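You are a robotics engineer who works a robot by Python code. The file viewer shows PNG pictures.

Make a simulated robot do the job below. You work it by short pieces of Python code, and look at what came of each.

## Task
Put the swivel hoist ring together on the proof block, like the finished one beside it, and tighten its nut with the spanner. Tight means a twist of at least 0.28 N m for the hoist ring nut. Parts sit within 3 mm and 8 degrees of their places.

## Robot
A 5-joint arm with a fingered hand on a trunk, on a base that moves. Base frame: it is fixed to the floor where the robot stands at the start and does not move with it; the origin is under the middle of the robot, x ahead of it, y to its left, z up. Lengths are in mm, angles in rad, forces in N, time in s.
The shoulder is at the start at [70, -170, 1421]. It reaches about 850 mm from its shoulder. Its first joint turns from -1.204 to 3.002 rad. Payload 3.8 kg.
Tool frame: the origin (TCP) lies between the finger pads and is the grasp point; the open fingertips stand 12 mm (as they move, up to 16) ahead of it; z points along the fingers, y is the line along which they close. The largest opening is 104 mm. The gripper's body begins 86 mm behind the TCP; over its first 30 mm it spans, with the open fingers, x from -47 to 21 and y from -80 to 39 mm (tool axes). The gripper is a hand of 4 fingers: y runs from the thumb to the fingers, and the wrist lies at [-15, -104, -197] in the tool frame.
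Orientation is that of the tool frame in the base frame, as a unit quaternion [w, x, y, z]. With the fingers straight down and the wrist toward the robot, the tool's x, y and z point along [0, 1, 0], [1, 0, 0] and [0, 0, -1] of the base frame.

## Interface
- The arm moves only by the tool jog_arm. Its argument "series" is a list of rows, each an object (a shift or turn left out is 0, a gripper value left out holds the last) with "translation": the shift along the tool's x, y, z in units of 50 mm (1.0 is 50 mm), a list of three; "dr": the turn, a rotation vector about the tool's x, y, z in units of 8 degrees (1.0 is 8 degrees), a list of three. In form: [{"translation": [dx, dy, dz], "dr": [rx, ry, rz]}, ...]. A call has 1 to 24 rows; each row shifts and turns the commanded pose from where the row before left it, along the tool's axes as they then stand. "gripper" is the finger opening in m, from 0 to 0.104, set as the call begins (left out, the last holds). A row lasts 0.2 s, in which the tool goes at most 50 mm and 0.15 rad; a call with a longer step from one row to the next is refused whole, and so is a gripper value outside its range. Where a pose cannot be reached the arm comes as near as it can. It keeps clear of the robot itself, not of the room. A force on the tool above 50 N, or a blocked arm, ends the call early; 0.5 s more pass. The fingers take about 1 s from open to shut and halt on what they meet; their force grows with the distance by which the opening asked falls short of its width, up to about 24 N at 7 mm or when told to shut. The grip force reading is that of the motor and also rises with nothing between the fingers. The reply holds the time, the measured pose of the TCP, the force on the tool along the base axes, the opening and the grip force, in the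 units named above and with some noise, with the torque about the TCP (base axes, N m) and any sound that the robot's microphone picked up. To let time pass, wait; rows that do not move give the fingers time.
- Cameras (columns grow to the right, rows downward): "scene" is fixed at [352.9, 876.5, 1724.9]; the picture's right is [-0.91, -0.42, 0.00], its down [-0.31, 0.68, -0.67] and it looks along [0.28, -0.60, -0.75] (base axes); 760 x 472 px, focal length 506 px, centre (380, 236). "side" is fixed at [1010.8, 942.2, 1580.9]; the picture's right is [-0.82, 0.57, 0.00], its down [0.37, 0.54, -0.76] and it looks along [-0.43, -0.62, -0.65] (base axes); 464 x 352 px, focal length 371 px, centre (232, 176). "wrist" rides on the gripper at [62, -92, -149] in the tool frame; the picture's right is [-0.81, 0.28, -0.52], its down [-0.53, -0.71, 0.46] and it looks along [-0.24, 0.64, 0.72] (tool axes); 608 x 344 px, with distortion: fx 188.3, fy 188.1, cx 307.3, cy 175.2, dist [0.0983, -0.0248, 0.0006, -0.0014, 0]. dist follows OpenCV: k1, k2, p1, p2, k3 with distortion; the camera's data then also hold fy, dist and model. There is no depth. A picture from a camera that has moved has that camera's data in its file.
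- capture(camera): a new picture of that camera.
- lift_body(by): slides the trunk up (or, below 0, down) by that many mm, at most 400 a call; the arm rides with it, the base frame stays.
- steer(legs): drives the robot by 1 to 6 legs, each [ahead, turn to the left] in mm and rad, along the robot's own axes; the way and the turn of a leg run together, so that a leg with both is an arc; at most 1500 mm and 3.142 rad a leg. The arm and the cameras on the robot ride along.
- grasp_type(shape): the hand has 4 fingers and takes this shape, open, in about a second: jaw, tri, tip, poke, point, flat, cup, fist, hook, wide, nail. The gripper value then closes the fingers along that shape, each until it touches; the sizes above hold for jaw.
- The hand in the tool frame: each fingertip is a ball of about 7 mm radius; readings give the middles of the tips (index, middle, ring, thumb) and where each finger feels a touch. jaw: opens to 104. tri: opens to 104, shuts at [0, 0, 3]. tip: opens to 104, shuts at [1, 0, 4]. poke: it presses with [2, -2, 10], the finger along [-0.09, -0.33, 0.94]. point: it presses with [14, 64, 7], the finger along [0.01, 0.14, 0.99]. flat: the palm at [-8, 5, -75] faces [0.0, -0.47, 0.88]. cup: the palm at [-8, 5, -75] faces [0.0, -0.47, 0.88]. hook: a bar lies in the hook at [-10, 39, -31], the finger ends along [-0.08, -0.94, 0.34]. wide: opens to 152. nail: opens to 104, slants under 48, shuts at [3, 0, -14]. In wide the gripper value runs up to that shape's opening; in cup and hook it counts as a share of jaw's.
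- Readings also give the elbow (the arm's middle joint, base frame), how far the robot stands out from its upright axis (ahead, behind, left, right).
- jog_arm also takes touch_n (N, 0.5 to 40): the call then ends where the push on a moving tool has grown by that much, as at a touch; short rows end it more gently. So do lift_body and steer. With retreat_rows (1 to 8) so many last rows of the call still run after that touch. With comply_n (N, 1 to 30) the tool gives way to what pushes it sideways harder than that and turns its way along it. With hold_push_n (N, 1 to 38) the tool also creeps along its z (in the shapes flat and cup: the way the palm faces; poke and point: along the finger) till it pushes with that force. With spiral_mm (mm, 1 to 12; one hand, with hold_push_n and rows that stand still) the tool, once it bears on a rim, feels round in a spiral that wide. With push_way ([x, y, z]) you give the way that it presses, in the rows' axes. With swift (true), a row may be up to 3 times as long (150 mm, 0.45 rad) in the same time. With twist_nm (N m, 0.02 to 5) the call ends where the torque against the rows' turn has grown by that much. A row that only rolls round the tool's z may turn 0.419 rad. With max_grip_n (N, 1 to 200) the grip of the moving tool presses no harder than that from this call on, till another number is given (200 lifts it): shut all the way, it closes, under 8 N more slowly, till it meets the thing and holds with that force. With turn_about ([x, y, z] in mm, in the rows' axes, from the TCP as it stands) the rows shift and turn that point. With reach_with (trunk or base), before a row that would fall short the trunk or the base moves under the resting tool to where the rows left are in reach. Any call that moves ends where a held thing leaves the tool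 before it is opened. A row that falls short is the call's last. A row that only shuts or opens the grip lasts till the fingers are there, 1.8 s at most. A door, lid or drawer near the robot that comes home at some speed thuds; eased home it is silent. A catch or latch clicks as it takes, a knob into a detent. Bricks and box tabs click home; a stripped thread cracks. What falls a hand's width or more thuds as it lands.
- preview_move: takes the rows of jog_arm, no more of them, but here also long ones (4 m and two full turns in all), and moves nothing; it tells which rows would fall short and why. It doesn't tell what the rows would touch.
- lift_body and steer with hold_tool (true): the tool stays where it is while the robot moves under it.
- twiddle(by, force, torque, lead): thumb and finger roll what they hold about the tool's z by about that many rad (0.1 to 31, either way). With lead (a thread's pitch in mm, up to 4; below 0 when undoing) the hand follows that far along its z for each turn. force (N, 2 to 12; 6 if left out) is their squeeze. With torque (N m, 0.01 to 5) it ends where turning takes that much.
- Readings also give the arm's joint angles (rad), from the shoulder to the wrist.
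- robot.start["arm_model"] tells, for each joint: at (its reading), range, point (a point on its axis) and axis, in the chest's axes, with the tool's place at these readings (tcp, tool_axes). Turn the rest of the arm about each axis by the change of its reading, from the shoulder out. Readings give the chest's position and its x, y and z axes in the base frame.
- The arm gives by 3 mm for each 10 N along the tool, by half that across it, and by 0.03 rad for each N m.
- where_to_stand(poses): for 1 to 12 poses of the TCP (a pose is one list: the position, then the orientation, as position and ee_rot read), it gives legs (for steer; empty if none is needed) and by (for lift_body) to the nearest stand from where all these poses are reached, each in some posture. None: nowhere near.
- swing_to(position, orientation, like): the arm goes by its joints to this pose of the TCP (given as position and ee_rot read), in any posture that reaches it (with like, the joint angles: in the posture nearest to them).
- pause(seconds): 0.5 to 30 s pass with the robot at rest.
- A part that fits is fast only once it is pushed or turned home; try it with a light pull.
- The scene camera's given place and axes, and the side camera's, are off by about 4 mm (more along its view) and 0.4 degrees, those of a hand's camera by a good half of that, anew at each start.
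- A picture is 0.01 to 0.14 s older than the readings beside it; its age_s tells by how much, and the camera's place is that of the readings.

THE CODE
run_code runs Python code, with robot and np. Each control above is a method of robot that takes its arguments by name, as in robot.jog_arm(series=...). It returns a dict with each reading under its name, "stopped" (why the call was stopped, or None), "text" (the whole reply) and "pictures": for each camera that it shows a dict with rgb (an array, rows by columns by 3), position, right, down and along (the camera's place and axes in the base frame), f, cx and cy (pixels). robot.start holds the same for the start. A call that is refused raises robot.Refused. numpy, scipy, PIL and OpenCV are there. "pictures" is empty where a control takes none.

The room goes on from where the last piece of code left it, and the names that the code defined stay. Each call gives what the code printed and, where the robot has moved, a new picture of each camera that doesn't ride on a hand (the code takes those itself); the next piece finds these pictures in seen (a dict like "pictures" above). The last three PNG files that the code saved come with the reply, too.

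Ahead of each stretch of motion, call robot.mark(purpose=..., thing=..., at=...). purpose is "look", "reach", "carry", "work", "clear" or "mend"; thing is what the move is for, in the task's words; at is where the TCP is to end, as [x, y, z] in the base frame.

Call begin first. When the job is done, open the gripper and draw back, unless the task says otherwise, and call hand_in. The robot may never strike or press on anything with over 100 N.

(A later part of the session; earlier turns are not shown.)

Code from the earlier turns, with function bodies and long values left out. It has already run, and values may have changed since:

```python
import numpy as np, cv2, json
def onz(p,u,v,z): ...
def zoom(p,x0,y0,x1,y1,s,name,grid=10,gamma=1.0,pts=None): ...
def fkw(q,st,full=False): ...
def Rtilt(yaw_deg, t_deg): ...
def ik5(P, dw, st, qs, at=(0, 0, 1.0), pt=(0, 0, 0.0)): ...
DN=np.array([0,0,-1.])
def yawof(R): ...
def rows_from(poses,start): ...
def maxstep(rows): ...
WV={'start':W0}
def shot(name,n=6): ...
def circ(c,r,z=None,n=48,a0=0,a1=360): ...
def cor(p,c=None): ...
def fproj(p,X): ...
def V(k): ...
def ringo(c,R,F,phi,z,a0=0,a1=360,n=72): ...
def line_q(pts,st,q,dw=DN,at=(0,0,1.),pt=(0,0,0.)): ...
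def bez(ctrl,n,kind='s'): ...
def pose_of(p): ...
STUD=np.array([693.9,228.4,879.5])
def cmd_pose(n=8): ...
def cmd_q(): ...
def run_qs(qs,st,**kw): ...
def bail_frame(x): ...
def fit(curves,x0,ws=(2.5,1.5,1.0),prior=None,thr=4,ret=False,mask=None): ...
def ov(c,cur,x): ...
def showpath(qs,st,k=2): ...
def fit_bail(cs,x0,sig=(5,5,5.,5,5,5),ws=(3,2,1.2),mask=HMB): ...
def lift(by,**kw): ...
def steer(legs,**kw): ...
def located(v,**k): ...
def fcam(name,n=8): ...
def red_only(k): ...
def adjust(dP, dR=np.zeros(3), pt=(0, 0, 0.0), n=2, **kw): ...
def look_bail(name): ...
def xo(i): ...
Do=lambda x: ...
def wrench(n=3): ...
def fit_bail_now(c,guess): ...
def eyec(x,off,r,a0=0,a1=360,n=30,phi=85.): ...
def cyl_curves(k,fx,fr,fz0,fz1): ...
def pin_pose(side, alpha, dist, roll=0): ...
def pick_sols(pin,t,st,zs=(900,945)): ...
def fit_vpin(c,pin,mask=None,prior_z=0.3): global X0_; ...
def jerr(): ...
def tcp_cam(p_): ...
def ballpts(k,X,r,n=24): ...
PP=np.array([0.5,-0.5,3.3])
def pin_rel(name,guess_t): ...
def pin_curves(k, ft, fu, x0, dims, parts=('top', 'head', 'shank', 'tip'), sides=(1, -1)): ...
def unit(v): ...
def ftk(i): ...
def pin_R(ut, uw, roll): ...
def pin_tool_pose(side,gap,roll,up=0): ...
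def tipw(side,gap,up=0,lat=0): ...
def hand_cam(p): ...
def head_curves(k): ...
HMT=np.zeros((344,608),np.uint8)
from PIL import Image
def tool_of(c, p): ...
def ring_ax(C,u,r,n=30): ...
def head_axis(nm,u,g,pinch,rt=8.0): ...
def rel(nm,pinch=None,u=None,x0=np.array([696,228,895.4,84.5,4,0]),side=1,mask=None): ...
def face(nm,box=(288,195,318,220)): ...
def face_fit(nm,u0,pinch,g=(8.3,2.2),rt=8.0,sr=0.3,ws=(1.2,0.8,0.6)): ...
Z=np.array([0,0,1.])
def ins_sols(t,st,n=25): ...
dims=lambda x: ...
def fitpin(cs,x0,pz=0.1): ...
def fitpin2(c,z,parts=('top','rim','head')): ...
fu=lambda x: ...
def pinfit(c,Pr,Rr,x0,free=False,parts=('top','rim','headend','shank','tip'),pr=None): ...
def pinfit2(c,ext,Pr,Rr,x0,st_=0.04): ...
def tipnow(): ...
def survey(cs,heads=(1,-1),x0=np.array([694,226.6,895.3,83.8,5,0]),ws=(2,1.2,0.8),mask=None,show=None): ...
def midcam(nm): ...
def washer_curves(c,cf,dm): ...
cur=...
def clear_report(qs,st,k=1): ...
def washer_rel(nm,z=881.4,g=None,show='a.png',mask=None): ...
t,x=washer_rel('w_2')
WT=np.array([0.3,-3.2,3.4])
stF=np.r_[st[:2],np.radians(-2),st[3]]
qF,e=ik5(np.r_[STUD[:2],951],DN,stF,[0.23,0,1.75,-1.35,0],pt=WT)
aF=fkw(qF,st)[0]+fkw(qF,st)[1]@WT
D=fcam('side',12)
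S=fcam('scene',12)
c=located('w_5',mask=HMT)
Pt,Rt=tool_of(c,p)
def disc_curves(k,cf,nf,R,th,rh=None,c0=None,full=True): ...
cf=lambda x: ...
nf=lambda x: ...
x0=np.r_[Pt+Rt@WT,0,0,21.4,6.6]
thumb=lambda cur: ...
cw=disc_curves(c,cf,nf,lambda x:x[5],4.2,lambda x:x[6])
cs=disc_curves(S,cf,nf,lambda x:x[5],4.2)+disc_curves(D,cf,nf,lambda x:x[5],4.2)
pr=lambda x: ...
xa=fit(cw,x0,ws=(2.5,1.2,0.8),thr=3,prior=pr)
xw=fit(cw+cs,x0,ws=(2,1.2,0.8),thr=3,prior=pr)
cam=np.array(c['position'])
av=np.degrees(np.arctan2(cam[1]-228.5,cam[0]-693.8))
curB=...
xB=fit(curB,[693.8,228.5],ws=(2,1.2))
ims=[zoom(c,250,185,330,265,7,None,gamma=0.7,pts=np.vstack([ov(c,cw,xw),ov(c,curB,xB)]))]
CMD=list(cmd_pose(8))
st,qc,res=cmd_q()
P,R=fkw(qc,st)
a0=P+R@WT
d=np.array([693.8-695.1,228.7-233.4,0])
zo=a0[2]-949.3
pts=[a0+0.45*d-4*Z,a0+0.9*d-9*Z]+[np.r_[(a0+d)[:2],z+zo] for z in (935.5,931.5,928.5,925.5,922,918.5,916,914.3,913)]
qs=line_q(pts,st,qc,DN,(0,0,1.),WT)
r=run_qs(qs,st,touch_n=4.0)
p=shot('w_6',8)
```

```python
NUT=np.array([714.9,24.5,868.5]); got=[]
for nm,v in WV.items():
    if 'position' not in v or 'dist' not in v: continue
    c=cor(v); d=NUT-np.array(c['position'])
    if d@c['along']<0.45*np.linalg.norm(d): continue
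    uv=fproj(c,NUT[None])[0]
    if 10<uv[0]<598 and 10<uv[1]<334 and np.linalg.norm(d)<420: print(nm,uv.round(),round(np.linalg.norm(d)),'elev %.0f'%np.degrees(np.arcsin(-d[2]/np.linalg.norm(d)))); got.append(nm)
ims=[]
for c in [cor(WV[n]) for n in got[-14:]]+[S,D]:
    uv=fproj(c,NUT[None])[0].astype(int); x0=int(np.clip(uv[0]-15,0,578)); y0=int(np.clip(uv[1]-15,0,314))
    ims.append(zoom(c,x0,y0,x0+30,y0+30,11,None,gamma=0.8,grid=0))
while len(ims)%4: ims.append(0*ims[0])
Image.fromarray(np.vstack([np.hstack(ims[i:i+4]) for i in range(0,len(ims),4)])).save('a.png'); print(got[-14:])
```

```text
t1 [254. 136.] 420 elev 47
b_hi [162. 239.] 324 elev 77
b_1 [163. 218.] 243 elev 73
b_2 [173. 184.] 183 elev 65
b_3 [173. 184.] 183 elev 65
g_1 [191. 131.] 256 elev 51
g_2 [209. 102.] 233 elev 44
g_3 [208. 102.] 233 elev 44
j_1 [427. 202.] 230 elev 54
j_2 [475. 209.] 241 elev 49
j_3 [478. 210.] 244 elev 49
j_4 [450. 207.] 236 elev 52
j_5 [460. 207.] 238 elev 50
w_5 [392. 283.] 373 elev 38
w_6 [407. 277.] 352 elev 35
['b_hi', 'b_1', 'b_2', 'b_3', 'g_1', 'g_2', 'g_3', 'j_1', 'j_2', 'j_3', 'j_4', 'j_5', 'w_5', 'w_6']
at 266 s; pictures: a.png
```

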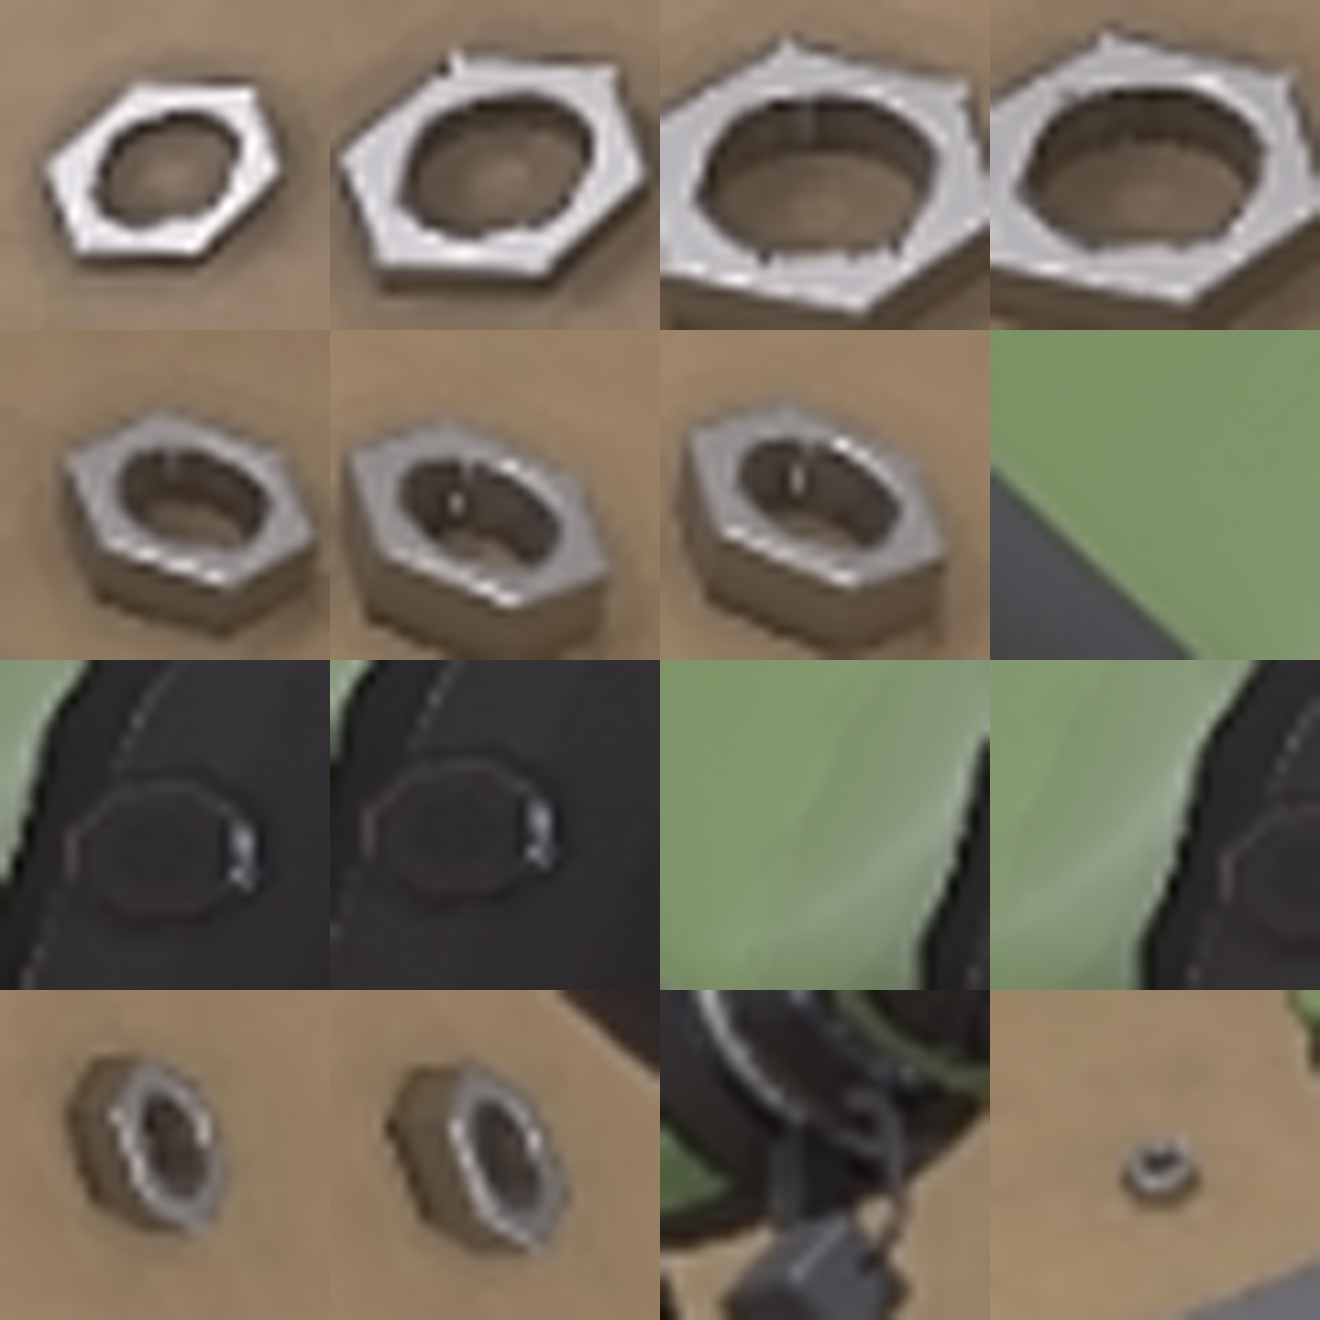

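```python
def hex_edge(C,af,phi,k,z=None,n=7):
    # flat k has its normal at phi+60k (deg)
    a=np.radians(phi+60*k); nn=np.array([np.cos(a),np.sin(a),0]); tt=np.array([-np.sin(a),np.cos(a),0])
    o=np.array([C[0],C[1],C[2] if z is None else z]); return o+af/2*nn+np.linspace(-0.22,0.22,n)[:,None]*af*tt
def nut_curves(c,cf,pf,dm,x0,bottom=True,bore=True,ks=range(6)):
    cam=np.array(c['position']); v=cam-cf(x0); av=np.degrees(np.arctan2(v[1],v[0])); cur=[]
    for k in ks:
        cur.append((c,lambda x,k=k:hex_edge(cf(x),dm(x)[0],pf(x),k)))
        if bottom and np.cos(np.radians(pf(x0)+60*k-av))>0.3: cur.append((c,lambda x,k=k:hex_edge(cf(x)-[0,0,dm(x)[1]],dm(x)[0],pf(x),k)))
    if bore: cur.append((c,lambda x:circ(cf(x),dm(x)[2],n=20)))
    return cur
c=cor(WV['b_1'])
uv0=fproj(c,NUT[None])[0].astype(int)-15
corners=[onz(c,uv0+np.array(q)/11,868.5) for q in ((10,160),(125,60),(283,70),(315,175),(215,272),(50,265))]
corners=np.array(corners); print(corners); C0=corners.mean(0); print(C0,[round((np.degrees(np.arctan2(*(k-C0)[1::-1]))+30)%60) for k in corners],np.linalg.norm(corners-C0,axis=1))
ph0=np.median([(np.degrees(np.arctan2(*(k-C0)[1::-1]))+30)%60 for k in corners])
cs=[cor(WV[n]) for n in ('b_hi','b_1','b_2','g_1','g_2','g_3')]+[located(n,mask=HMT,verbose=False) for n in ('w_5','w_6')]
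x0=np.r_[C0,ph0,19,9,6.3,np.zeros(3*len(cs))]; cur=[]
for i,c in enumerate(cs): cur+=nut_curves(c,lambda x,i=i:x[:3]+x[7+3*i:10+3*i],lambda x:x[3],lambda x:x[4:7],x0)
x=fit(cur,x0,ws=(3,2,1.2,0.8),prior=lambda x:x[7:]/1.0*0.6,thr=3); print(x[:7])
ims=[]
for c in cs:
    uv=fproj(c,NUT[None])[0].astype(int); ims.append(zoom(c,uv[0]-20,uv[1]-20,uv[0]+20,uv[1]+20,9,None,gamma=0.8,grid=0,pts=ov(c,cur,x)))
Image.fromarray(np.vstack([np.hstack(ims[:4]),np.hstack(ims[4:])])).save('a.png')
```

```text
Traceback (most recent call last):
  File "code135", line 15, in <module>
    corners=[onz(c,uv0+np.array(q)/11,868.5) for q in ((10,160),(125,60),(283,70),(315,175),(215,272),(50,265))]
             ~~~^^^^^^^^^^^^^^^^^^^^^^^^^^^^
TypeError: onz() missing 1 required positional argument: 'z'
at 266 s; pictures: none, as the robot has not moved
```

```python
c=cor(WV['b_1'])
corners=np.array([onz(c,*(uv0+np.array(q)/11),868.5) for q in ((10,160),(125,60),(283,70),(315,175),(215,272),(50,265))])
C0=corners.mean(0); phs=[(np.degrees(np.arctan2(*(k-C0)[1::-1]))+30)%60 for k in corners]; print(C0,np.round(phs),np.linalg.norm(corners-C0,axis=1))
ph0=np.degrees(np.angle(np.mean(np.exp(6j*np.radians(phs)))))/6
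cs=[cor(WV[n]) for n in ('b_hi','b_1','b_2','g_1','g_2','g_3')]+[located(n,mask=HMT,verbose=False) for n in ('w_5','w_6')]
x0=np.r_[C0,ph0,19,9,6.3,np.zeros(3*len(cs))]; cur=[]
for i,c in enumerate(cs): cur+=nut_curves(c,lambda x,i=i:x[:3]+x[7+3*i:10+3*i],lambda x:x[3],lambda x:x[4:7],x0)
x=fit(cur,x0,ws=(3,2,1.2,0.8),prior=lambda x:x[7:]/1.0*0.6,thr=3); print(x[:7])
ims=[]
for c in cs:
    uv=fproj(c,NUT[None])[0].astype(int); ims.append(zoom(c,uv[0]-20,uv[1]-20,uv[0]+20,uv[1]+20,9,None,gamma=0.8,grid=0,pts=ov(c,cur,x)))
Image.fromarray(np.vstack([np.hstack(ims[:4]),np.hstack(ims[4:])])).save('a.png')
```

```text
[715.2   24.42 868.5 ] [ 1.  0. 58. 59.  0. 58.] [10.57 10.69 11.04 10.38 10.64 10.62]
fit [715.17  24.92 867.13  -1.5   18.24   9.66   6.54   0.3   -0.09   0.04   0.37  -0.42   0.37  -0.16   0.03  -0.08   0.2   -2.51   1.07  -1.07   0.92  -0.56   0.12   0.35
   0.33  -0.95  -0.02  -1.18  -0.94  -0.03  -0.23] n 623 med 0.15
[715.17  24.92 867.13  -1.5   18.24   9.66   6.54]
at 266 s; pictures: a.png
```

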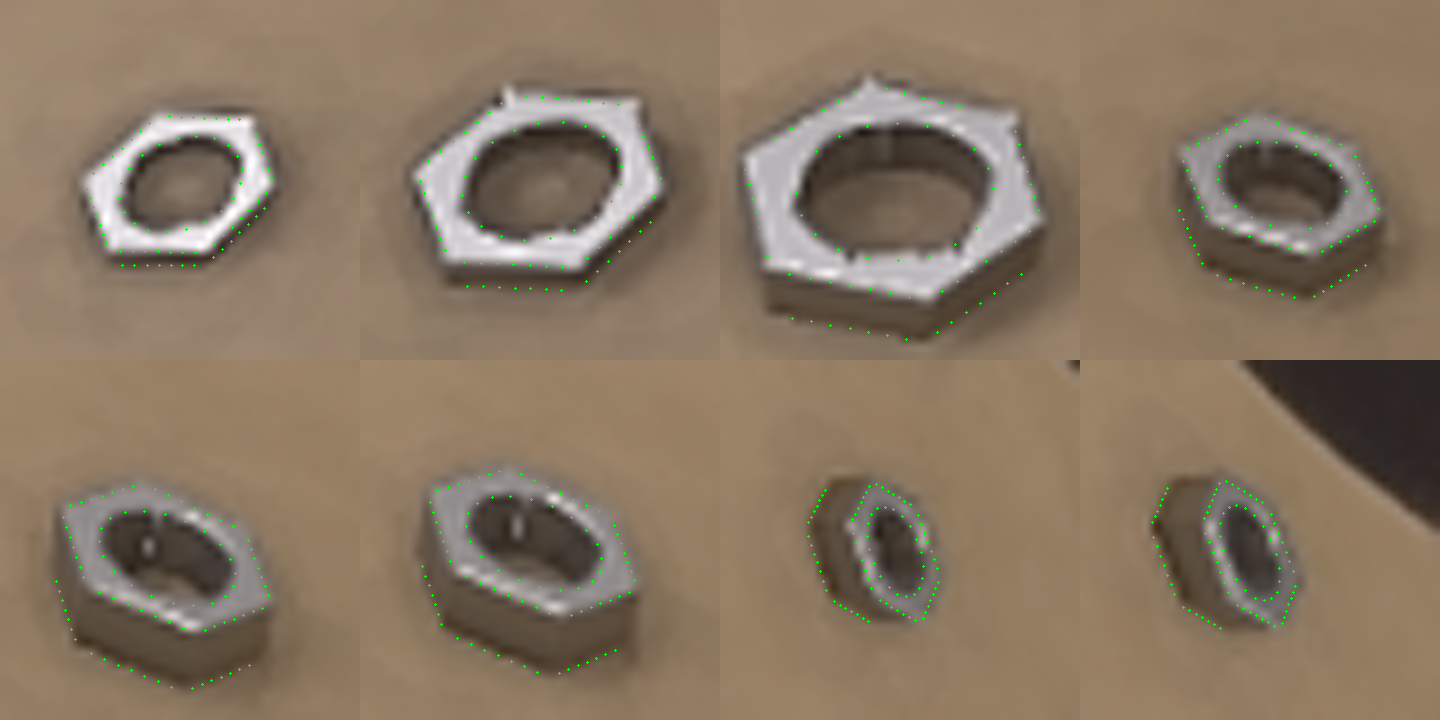

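```python
NUT=np.array([715.2,24.8,868.8])
st,qc,res=cmd_q(); print(st)
for h in (1200,1250,1300,1365,1420):
    for th in (8,-2,-12,-20,-28,-36):
        q,e=ik5(np.r_[NUT[:2],866.5],DN,np.r_[st[:2],np.radians(th),h],[0.3,0.2,1.4,-1.1,0.3],pt=PP)
        q2,e2=ik5(np.r_[NUT[:2],900],DN,np.r_[st[:2],np.radians(th),h],q,pt=PP)
        f=fkw(q,np.r_[st[:2],np.radians(th),h],True)
        print(h,th,'yaw %.0f/%.0f'%(yawof(f[1]),yawof(fkw(q2,np.r_[st[:2],np.radians(th),h])[1])),q,round(e,1),'elb',f[2][2].round())
```

```text
[ 143.88  403.38   -0.03 1365.06]
1200 8 yaw -63/-65 [ 0.39  0.61  1.69 -1.82  1.08] 0.0 elb [396.  71. 954.]
1200 -2 yaw -42/-43 [ 0.48  0.4   1.66 -1.63  0.61] 0.0 elb [375.  93. 937.]
1200 -12 yaw -29/-30 [ 0.59  0.18  1.56 -1.52  0.25] 0.0 elb [370. 121. 938.]
1200 -20 yaw -21/-21 [ 0.66  0.01  1.43 -1.45  0.02] 0.0 elb [368. 137. 951.]
1200 -28 yaw -14/-14 [ 0.73 -0.14  1.28 -1.38 -0.18] 0.0 elb [367. 148. 971.]
1200 -36 yaw -9/-9 [ 0.81 -0.28  1.1  -1.31 -0.33] 0.0 elb [364. 151. 997.]
1250 8 yaw -59/-62 [ 0.31  0.59  1.63 -1.65  1.07] 0.0 elb [376.  75. 990.]
1250 -2 yaw -40/-42 [ 0.41  0.38  1.59 -1.48  0.61] 0.0 elb [357.  99. 974.]
1250 -12 yaw -28/-29 [ 0.53  0.17  1.47 -1.37  0.25] 0.0 elb [355. 126. 976.]
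1250 -20 yaw -21/-21 [ 0.61  0.01  1.35 -1.31  0.02] 0.0 elb [356. 142. 988.]
1250 -28 yaw -15/-15 [ 0.69 -0.14  1.19 -1.24 -0.18] 0.0 elb [ 356.  151. 1009.]
1250 -36 yaw -10/-9 [ 0.77 -0.27  1.   -1.17 -0.33] 0.0 elb [ 356.  153. 1036.]
1300 8 yaw -54/-58 [ 0.25  0.56  1.54 -1.46  1.03] 0.0 elb [ 360.   80. 1029.]
1300 -2 yaw -38/-40 [ 0.37  0.36  1.48 -1.31  0.59] 0.0 elb [ 345.  106. 1015.]
1300 -12 yaw -27/-28 [ 0.49  0.16  1.36 -1.22  0.24] 0.0 elb [ 345.  131. 1018.]
1300 -20 yaw -21/-21 [ 0.57  0.01  1.23 -1.15  0.01] 0.0 elb [ 347.  145. 1031.]
1300 -28 yaw -16/-15 [ 0.66 -0.13  1.06 -1.09 -0.17] 0.0 elb [ 350.  152. 1053.]
1300 -36 yaw -11/-10 [ 0.76 -0.26  0.84 -1.   -0.31] 0.0 elb [ 352.  150. 1083.]
1365 8 yaw -46/-50 [ 0.2   0.52  1.38 -1.2   0.94] 0.0 elb [ 348.   91. 1083.]
1365 -2 yaw -34/-36 [ 0.34  0.34  1.29 -1.08  0.54] 0.0 elb [ 339.  115. 1073.]
1365 -12 yaw -26/-27 [ 0.47  0.15  1.15 -1.    0.22] 0.0 elb [ 342.  137. 1080.]
1365 -20 yaw -21/-21 [ 0.57  0.01  1.   -0.93  0.01] 0.0 elb [ 347.  146. 1096.]
1365 -28 yaw -16/-16 [ 0.68 -0.12  0.8  -0.84 -0.16] 0.0 elb [ 353.  147. 1122.]
1365 -36 yaw -13/-12 [ 0.84 -0.24  0.45 -0.68 -0.27] 0.0 elb [ 364.  134. 1168.]
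1420 8 yaw -40/-44 [ 0.21  0.48  1.18 -0.96  0.85] 0.0 elb [ 349.  104. 1131.]
1420 -2 yaw -31/-33 [ 0.36  0.31  1.07 -0.86  0.49] 0.0 elb [ 346.  124. 1128.]
1420 -12 yaw -25/-26 [ 0.51  0.14  0.9  -0.78  0.2 ] 0.0 elb [ 352.  138. 1140.]
1420 -20 yaw -21/-21 [ 0.63  0.01  0.7  -0.68  0.01] 0.0 elb [ 361.  141. 1163.]
1420 -28 yaw -18/-18 [ 0.94 -0.11  0.06 -0.36 -0.11] 0.8 elb [ 400.  118. 1245.]
1420 -36 yaw -16/-15 [ 0.96 -0.22  0.04 -0.37 -0.22] 22.4 elb [ 378.  117. 1254.]
at 266 s; pictures: none, as the robot has not moved
```

```python
for h in (1365,1300,1250):
    for th in (-2,3,8):
        s_=np.r_[st[:2],np.radians(th),h]; out=[]
        for t in (-10,-5,0,5,10):
            q,e=ik5(np.r_[NUT[:2],866.5],DN,s_,[0.3,0.4,1.4,-1.1,0.6],at=Rtilt(0,t).T@DN,pt=PP); out.append('%d:%.0f'%(t,yawof(fkw(q,s_)[1])))
        q,e=ik5(np.r_[STUD[:2],915],DN,s_,[0.3,0.1,1.7,-1.3,0.2],pt=PP); q2,e2=ik5(np.r_[STUD[:2],950],DN,s_,q,pt=PP)
        print(h,th,out,'| stud yaw %.1f/%.1f'%(yawof(fkw(q,s_)[1]),yawof(fkw(q2,s_)[1])),q,q2[3].round(2),'elb',fkw(q,s_,True)[2][2].round())
```

```text
1365 -2 ['-10:-19', '-5:-27', '0:-34', '5:-41', '10:-47'] | stud yaw -2.3/-2.3 [ 0.23  0.    1.71 -1.29  0.01] -1.41 elb [ 314.  227. 1041.]
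1365 3 ['-10:-23', '-5:-32', '0:-40', '5:-46', '10:-52'] | stud yaw -6.1/-6.7 [ 0.18  0.11  1.77 -1.31  0.17] -1.43 elb [ 315.  207. 1039.]
1365 8 ['-10:-29', '-5:-38', '0:-46', '5:-53', '10:-58'] | stud yaw -10.1/-11.3 [ 0.13  0.21  1.82 -1.33  0.35] -1.46 elb [ 318.  185. 1040.]
1300 -2 ['-10:-22', '-5:-30', '0:-38', '5:-45', '10:-51'] | stud yaw -2.4/-2.4 [ 0.3   0.    1.85 -1.51  0.01] -1.62 elb [336. 226. 985.]
1300 3 ['-10:-28', '-5:-37', '0:-45', '5:-52', '10:-57'] | stud yaw -7.2/-7.7 [ 0.26  0.11  1.91 -1.53  0.18] -1.65 elb [338. 205. 981.]
1300 8 ['-10:-36', '-5:-46', '0:-54', '5:-61', '10:-66'] | stud yaw -12.4/-13.6 [ 0.2   0.23  1.96 -1.56  0.38] -1.69 elb [343. 182. 983.]
1250 -2 ['-10:-24', '-5:-32', '0:-40', '5:-48', '10:-54'] | stud yaw -2.4/-2.4 [ 0.38  0.    1.93 -1.67  0.01] -1.78 elb [361. 225. 946.]
1250 3 ['-10:-32', '-5:-40', '0:-48', '5:-55', '10:-61'] | stud yaw -7.9/-8.4 [ 0.34  0.12  2.   -1.7   0.19] -1.81 elb [364. 205. 942.]
1250 8 ['-10:-41', '-5:-51', '0:-59', '5:-66', '10:-72'] | stud yaw -14.0/-15.0 [ 0.29  0.24  2.05 -1.74  0.39] -1.86 elb [370. 183. 943.]
at 266 s; pictures: none, as the robot has not moved
```

```python
st,qc,res=cmd_q(); P,R=fkw(qc,st)
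sN=np.r_[st[:2],np.radians(8),1265.]
qN,e=ik5(np.r_[NUT[:2],905],DN,sN,[0.3,0.6,1.6,-1.6,1.05],pt=PP); print(qN,e,yawof(fkw(qN,sN)[1]))
Xp=fkw(qN,st)[0]; print(Xp)
pts=[P+z*Z for z in (0.2,0.5,3,12,25)]
qs=line_q(pts,st,qc,DN)
robot.mark(purpose='clear',thing='washer',at=[float(x) for x in P+25*Z])
pts2=bez([P+25*Z,P+75*Z,Xp+[25,120,0],Xp],10,'l'); pts2=pts2[:-1]+[pts2[-2]+0.6*(Xp-pts2[-2]),pts2[-2]+0.9*(Xp-pts2[-2]),Xp]
qs2=line_q(pts2,st,qs[-1],DN); showpath(qs2,st,1)
print(maxstep(rows_from([fkw(x,st) for x in qs+qs2],CMD)))
```

```text
[ 0.35  0.6   1.66 -1.73  1.08] 2.3912366202579335e-07 -61.292120736204126
[ 641.98  -67.7  1008.36]
  P [693. 210. 971.] z [ 0.  0. -1.] yaw -6 q [ 0.28  0.05  1.83 -1.47  0.08] elb [ 330.  212. 1047.]
  P [688. 181. 984.] z [ 0.  0. -1.] yaw -12 q [ 0.28  0.11  1.87 -1.52  0.18] elb [ 330.  190. 1050.]
  P [683. 151. 991.] z [ 0.  0. -1.] yaw -18 q [ 0.28  0.18  1.89 -1.55  0.3 ] elb [ 328.  166. 1053.]
  P [677. 120. 997.] z [ 0.  0. -1.] yaw -25 q [ 0.28  0.25  1.9  -1.58  0.41] elb [ 326.  143. 1058.]
  P [ 672.   89. 1001.] z [ 0.  0. -1.] yaw -32 q [ 0.29  0.32  1.89 -1.61  0.53] elb [ 324.  121. 1065.]
  P [ 666.   57. 1004.] z [-0. -0. -1.] yaw -40 q [ 0.29  0.39  1.87 -1.64  0.65] elb [ 322.  100. 1073.]
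  P [ 660.   26. 1006.] z [-0. -0. -1.] yaw -47 q [ 0.3   0.45  1.84 -1.67  0.76] elb [ 321.   81. 1081.]
  P [ 654.   -5. 1007.] z [-0. -0. -1.] yaw -55 q [ 0.31  0.51  1.79 -1.69  0.88] elb [ 321.   64. 1091.]
  P [ 648.  -36. 1008.] z [-0. -0. -1.] yaw -63 q [ 0.32  0.56  1.73 -1.71  0.98] elb [ 322.   49. 1101.]
  P [ 645.  -55. 1008.] z [-0. -0. -1.] yaw -68 q [ 0.34  0.58  1.69 -1.73  1.04] elb [ 324.   41. 1107.]
  P [ 643.  -65. 1008.] z [ 0.  0. -1.] yaw -70 q [ 0.34  0.6   1.67 -1.73  1.07] elb [ 325.   38. 1111.]
  P [ 642.  -68. 1008.] z [ 0.  0. -1.] yaw -71 q [ 0.35  0.6   1.66 -1.73  1.08] elb [ 325.   37. 1112.]
(np.float64(31.87122294903329), np.float64(0.13951609798116155))
at 266 s; pictures: none, as the robot has not moved
```

```python
r=run_qs(qs,st,gripper=0.054)
p=shot('w_7',8)
Image.fromarray(zoom(p,235,160,345,280,8,None,gamma=0.7)).save('a.png')
robot.mark(purpose='reach',thing='nut',at=[715.2,24.8,871.])
r=run_qs(qs2,st,gripper=0.034)
r=steer([[0,np.radians(8-np.degrees(st[2]))*1.01]])
r=lift(1265-st[3])
p=shot('n_1',10); D=fcam('side',12); S=fcam('scene',12)
Image.fromarray(zoom(p,250,170,350,270,8,None,gamma=0.8)).save('b.png'); print(r['fingertips'])
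```

```text
t 268.3 P [697.6 227.  946.9] yaw -2.6 z [0.0, 0.0, -1.0] F [0.6, -0.1, -0.1] T [0.0, 0.02, -0.01] grip 54.4/0.0 h 1365.1 stop None err [ 1.5  -0.44  0.49] [-0.0, -0.0, -0.0]
   > joints allow a turn about the tool's z of: [0.0, 0.0]
t 271.1 P [ 641.   -68.3 1009.6] yaw -71.2 z [-0.0, 0.002, -1.0] F [0.1, -0.2, -0.5] T [-0.03, -0.04, 0.0] grip 35.9/0.0 h 1365.1 stop None err [-0.98 -0.6   1.24] [0.002, 0.0, -0.002]
   > joints allow a turn about the tool's z of: [0.0, 0.0]
t 272.4 P [ 714.6   25.2 1008.6] yaw -61.2 z [0.0, 0.0, -1.0] F [-0.7, 0.3, 0.2] T [0.02, -0.02, -0.03] grip 35.9/0.1 h 1365.6 stop None err [-0.56  2.26 -0.26] [-0.0, 0.0, -0.0]
   chest [142.9, 401.5, 1365.6] 8.128481860915665
t 274.1 P [715.5  25.2 910.4] yaw -61.3 z [0.001, 0.002, -1.0] F [0.2, -0.7, 0.1] T [0.03, -0.01, -0.01] grip 35.9/0.1 h 1267.6 stop None err [0.34 2.26 1.6 ] [0.002, -0.001, -0.002]
[[0.2, 24.2, 4.7], [-8.2, -3.2, -46.3], [-25.4, -7.7, -55.1], [-0.3, -25.2, 3.2]]
at 274 s; pictures: scene, side, a.png, b.png
```

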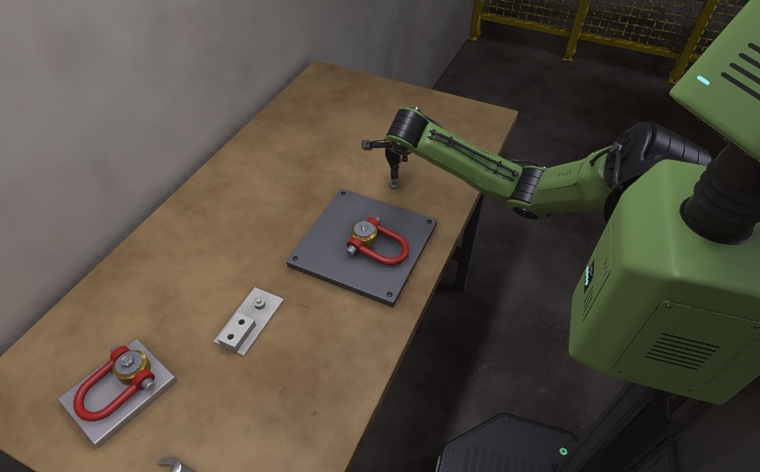

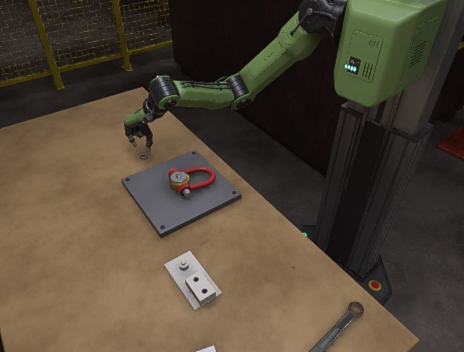

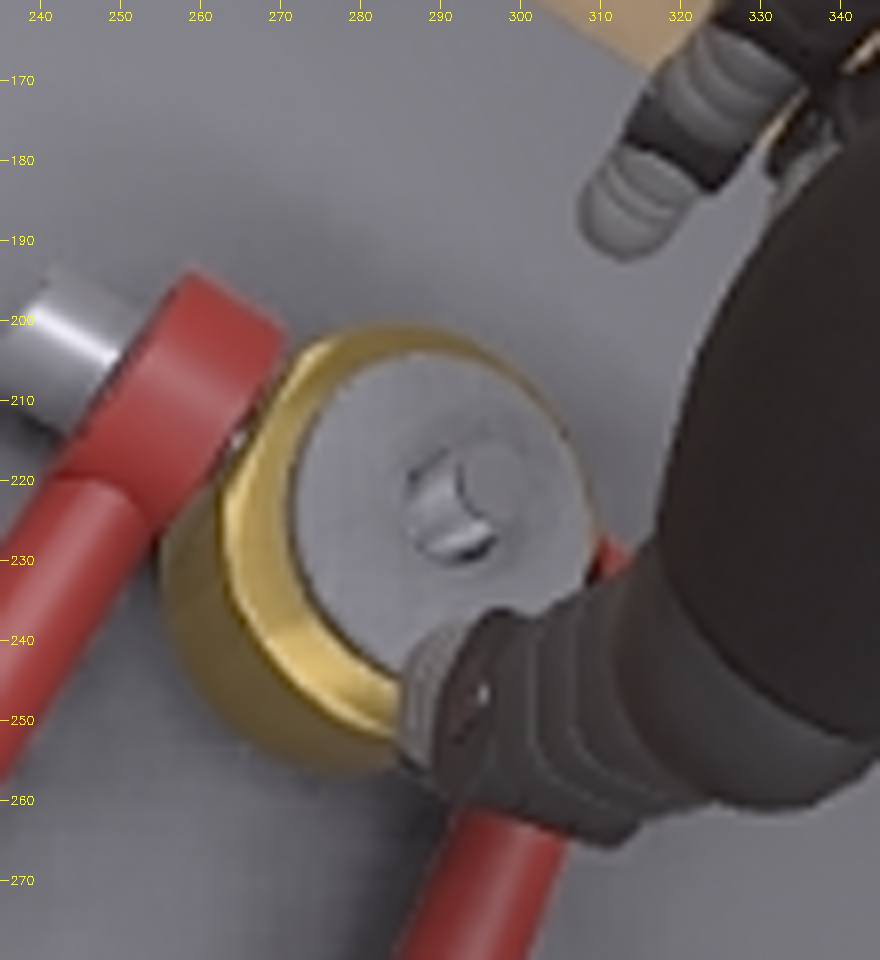

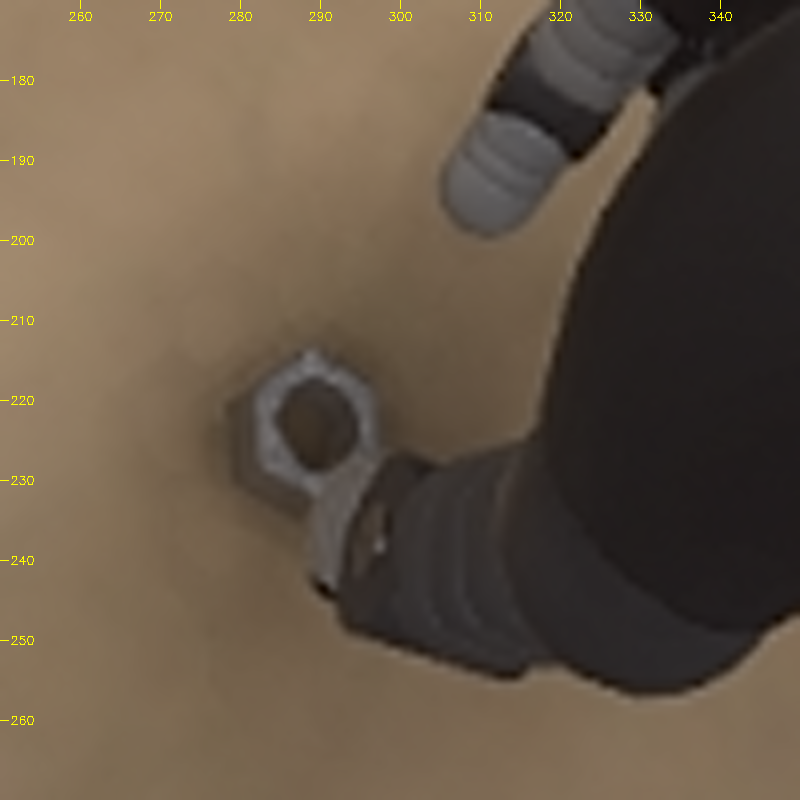

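```python
def nut_rel(nm,z=868.8,g=None,ph=-1.5,ks=range(6),show='a.png',bottom=True):
    p=WV[nm]; cA=cor(tcp_cam(p)); Pr,Rr=pose_of(p); g=NUT if g is None else g
    x0=np.r_[g[:2],ph,18.4,6.4]
    cur=nut_curves(cA,lambda x:np.r_[x[:2],z],lambda x:x[2],lambda x:(x[3],9.6,x[4]),x0,ks=ks,bottom=bottom)
    x=fit(cur,x0,ws=(3,1.5,1),thr=3,prior=lambda x:(x[3:]-x0[3:])/0.4*0.3)
    t=Rr.T@(np.r_[x[:2],z]-Pr); print('nut top centre in tool',t,'flat vs pinch %.1f'%((x[2]-yawof(Rr)+30)%60-30),'pic-tcp',cor(p)['position']-cA['position'])
    uv=fproj(cA,np.r_[x[:2],z][None])[0].astype(int)
    if show: Image.fromarray(zoom(cA,uv[0]-25,uv[1]-25,uv[0]+25,uv[1]+25,14,None,gamma=0.7,pts=ov(cA,cur,x))).save(show)
    return t,x
t,xn=nut_rel('n_1')
cs=disc_curves(S,cf,nf,lambda x:21.0,4.2)+disc_curves(D,cf,nf,lambda x:21.0,4.2)
c7=located('w_7',mask=HMT); cs+=disc_curves(c7,cf,nf,lambda x:21.0,4.2)
xw=fit(cs,[693.8,228.5,910.5,0,0],ws=(1.5,1,0.8),thr=3,prior=lambda x:x[3:5]/0.05*0.3)
xb,cur=fit_bail([D,S],np.array([694.5,227.6,895.4,84,5,0]),sig=(3,3,1,3,1,1),ws=(1.5,1,0.8))
o,Rb=bail_frame(xb); ax=Rb[:,1]; ims=[]
for k in (S,D):
    uv=fproj(k,o[None])[0].astype(int)
    pts=np.vstack([fproj(k,ring_ax(o+s*ax,ax,9,20)) for s in (57.65,-57.65)]+[ov(k,cs,xw)])
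    ims.append(np.vstack([zoom(k,uv[0]-26,uv[1]-24,uv[0]+26,uv[1]+24,12,None,gamma=0.8),zoom(k,uv[0]-26,uv[1]-24,uv[0]+26,uv[1]+24,12,None,gamma=0.8,pts=pts)]))
Image.fromarray(np.hstack(ims)).save('b.png')
```

```text
fit [714.75  23.44  -2.69  18.22   6.46] n 76 med 0.14
nut top centre in tool [-1.6   1.24 41.59] flat vs pinch -1.4 pic-tcp [ 0.35  0.9  -0.56]
w_7 shift [-1.78  0.92  0.47] turn [ 6.27 -2.43 -0.62] n [59, 36, 28, 0, 40, 0, 34, 0] med 0.12
fit [693.33 228.5  913.68  -0.01  -0.04] n 165 med 0.19
fit [694.42 230.97 895.34  84.69   5.06  -0.06] n 441 med 0.17
at 274 s; pictures: a.png, b.png
```

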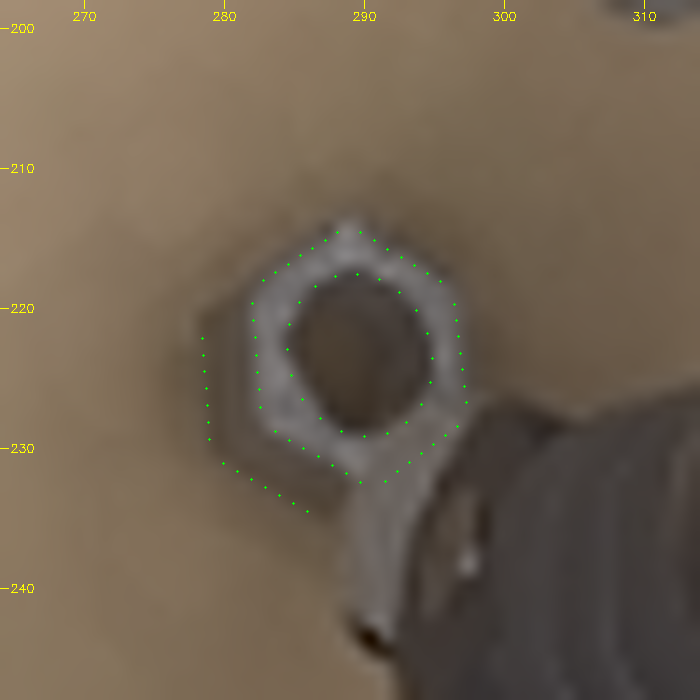

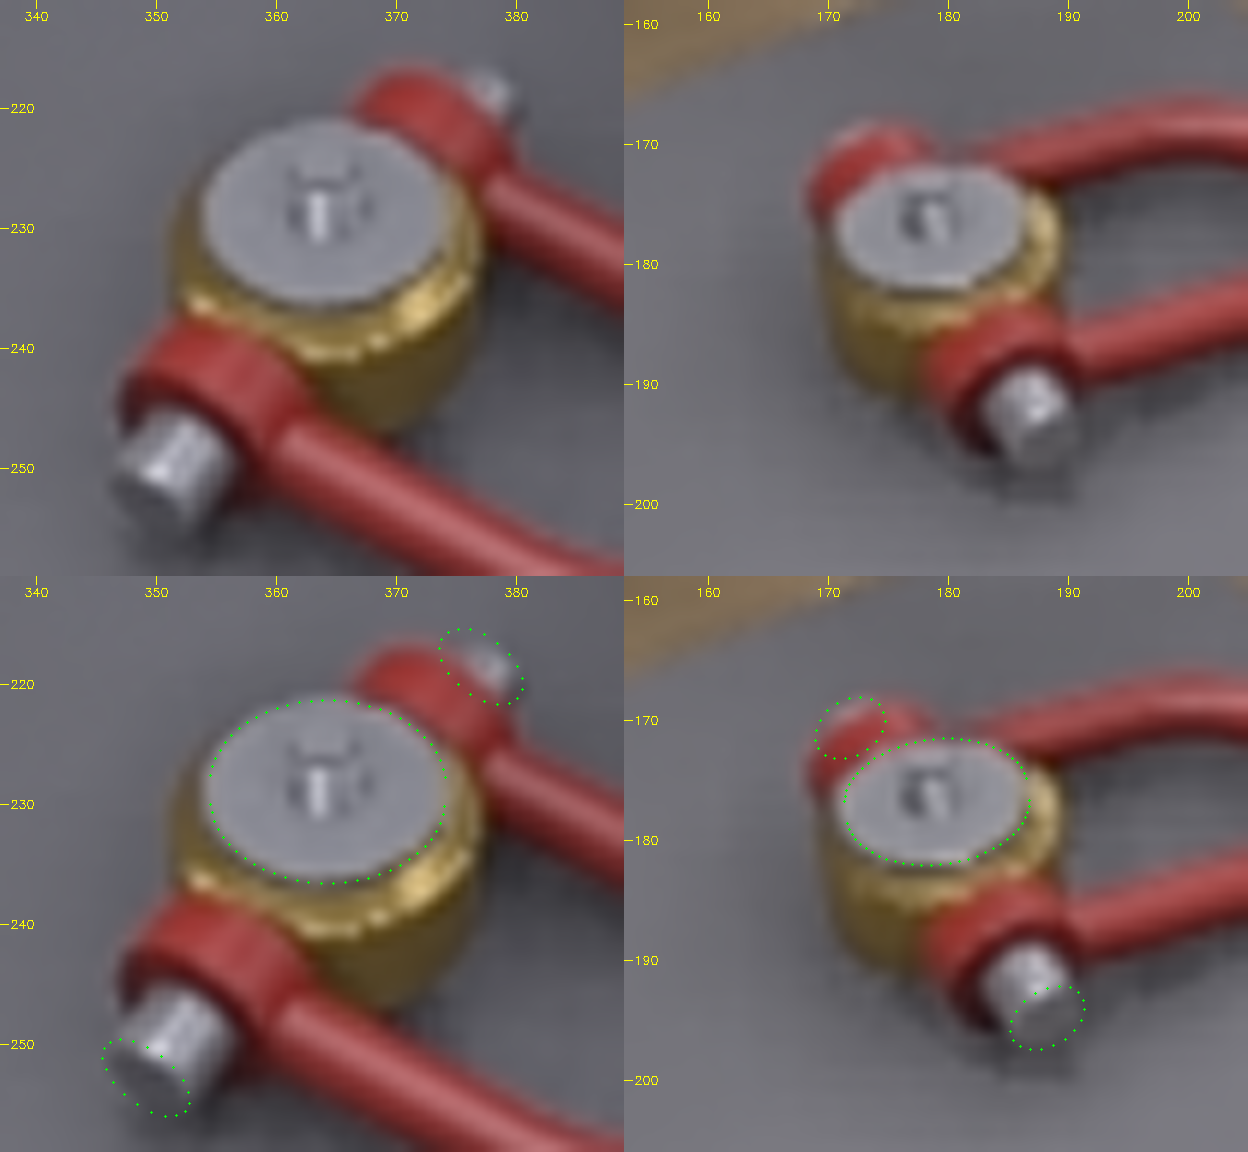

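```python
# bushing top, body top, stud top from the close views taken before the washer went on
vs=[located(n,mask=HMT,verbose=False) for n in ('q_5','j_1','j_4')]
cur=[]
for i,c in enumerate(vs):
    cam=np.array(c['position']); av=np.degrees(np.arctan2(cam[1]-228.5,cam[0]-693.8))
    o_=lambda x,i=i:x[8+3*i:11+3*i]
    cur+=[(c,lambda x,av=av,o_=o_:ringo(x[:2]+o_(x)[:2],27.8,25.8,86.1,x[2]+o_(x)[2],av+100,av+260,40)),
          (c,lambda x,av=av,o_=o_:ringo(x[:2]+o_(x)[:2],27.8,25.8,86.1,883.3+o_(x)[2],av-30,av+30,20)),
          (c,lambda x,av=av,o_=o_:circ(np.r_[x[:2],x[3]]+o_(x),x[4],n=24,a0=av+90,a1=av+270)),
          (c,lambda x,av=av,o_=o_:circ(np.r_[x[:2],x[5]]+o_(x),x[6],n=24,a0=av-90,a1=av+90)),
          (c,lambda x,av=av,o_=o_:circ(np.r_[x[:2],x[7]]+o_(x),4.9,n=16,a0=av+100,a1=av+260))]
x=fit(cur,np.r_[693.8,228.3,907.3,908,14,907.3,14.3,927.5,np.zeros(9)],ws=(2.5,1.5,1),prior=lambda x:x[8:]/1.0*0.5)
Image.fromarray(np.hstack([zoom(vs[0],135,75,225,155,9,None,gamma=0.5),zoom(vs[2],215,175,260,215,18,None,gamma=0.5)])).save('a.png')
# sample from the wrist views
SM=np.array([932,677,905.])
for nm,v in WV.items():
    if 'position' not in v or 'dist' not in v: continue
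    c=cor(v); d=SM-np.array(c['position'])
    if d@c['along']<0.45*np.linalg.norm(d): continue
    uv=fproj(c,SM[None])[0]
    if 20<uv[0]<588 and 20<uv[1]<324 and np.linalg.norm(d)<420: print(nm,uv.round(),round(np.linalg.norm(d)),'elev %.0f'%np.degrees(np.arcsin(-d[2]/np.linalg.norm(d))))
```

```text
fit [693.47 227.41 907.85 908.01  14.35 908.25  14.33 926.05   0.08   0.1   -0.36  -0.24  -0.7   -0.02   0.13   1.56  -0.25] n 324 med 0.13
u_1 [441. 296.] 388 elev 29
u_2 [520. 322.] 369 elev 19
u_3 [520. 322.] 369 elev 19
u_4 [460. 316.] 392 elev 27
u_5 [460. 316.] 392 elev 27
p_1 [205. 179.] 343 elev 33
p_2 [193. 167.] 327 elev 30
p_3 [189. 159.] 319 elev 27
p_4 [187. 160.] 319 elev 27
p_5 [189. 159.] 320 elev 28
p_6 [189. 159.] 318 elev 27
p_7 [183. 160.] 322 elev 27
p_8 [180. 161.] 321 elev 27
p_9 [180. 161.] 321 elev 27
p_10 [203. 190.] 352 elev 36
q_1 [325. 176.] 357 elev 15
q_2 [343. 178.] 343 elev 9
q_3 [343. 178.] 344 elev 9
q_4 [316. 162.] 349 elev 18
w_1 [211.  40.] 322 elev 30
w_4 [327. 107.] 407 elev 28
at 274 s; pictures: a.png
```

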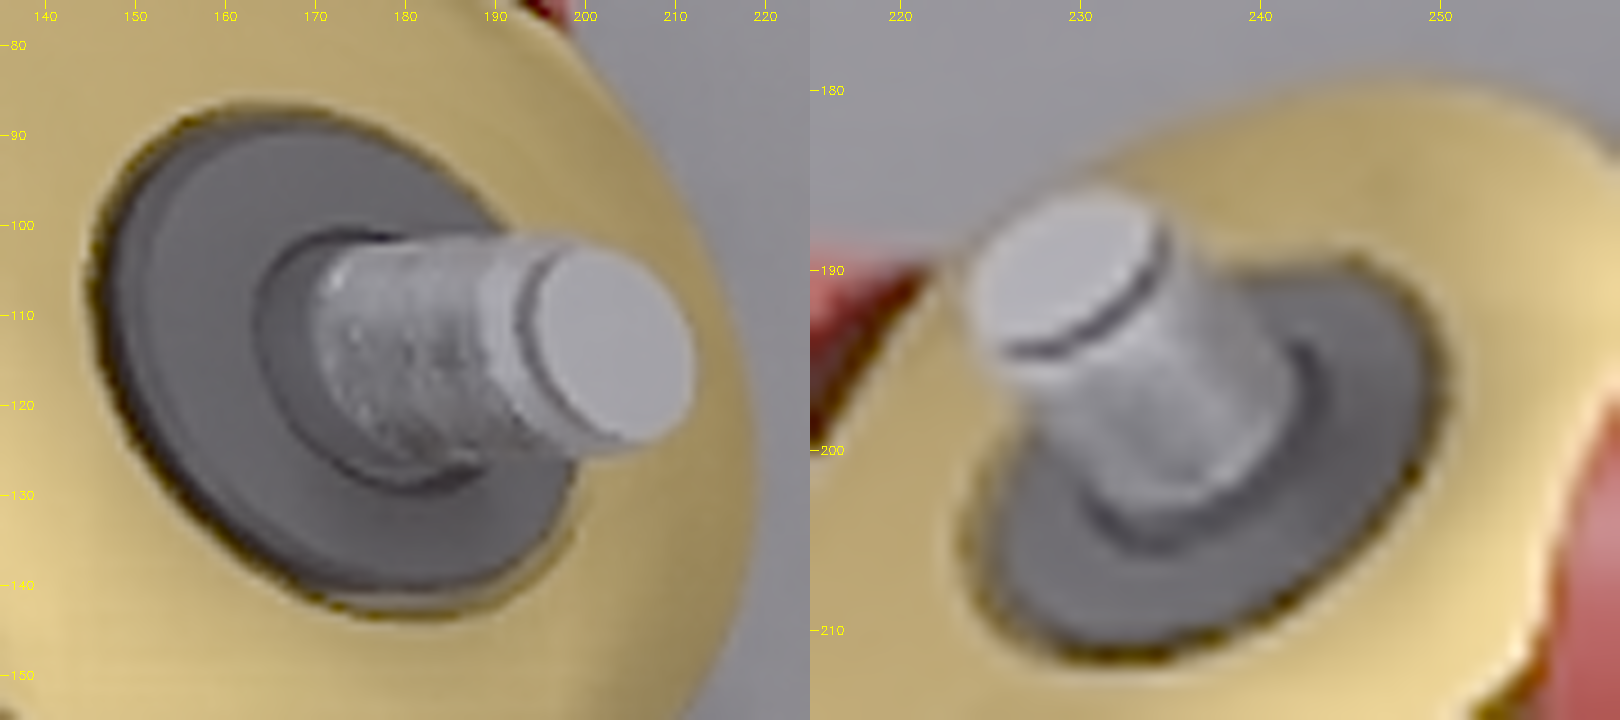

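```python
ims=[]
for nm in ('q_2','q_1','q_4','p_3','w_1','p_10'):
    c=cor(WV[nm]); uv=fproj(c,np.array([[932,640,900.]]))[0].astype(int); x0=int(np.clip(uv[0]-40,0,528)); y0=int(np.clip(uv[1]-40,0,264))
    ims.append(zoom(c,x0,y0,x0+80,y0+80,7,None,gamma=0.7))
Image.fromarray(np.vstack([np.hstack(ims[:3]),np.hstack(ims[3:])])).save('a.png')
Image.fromarray(zoom(S,90,330,180,410,12,None,gamma=0.8)).save('b.png')
```

```text
at 274 s; pictures: a.png, b.png
```

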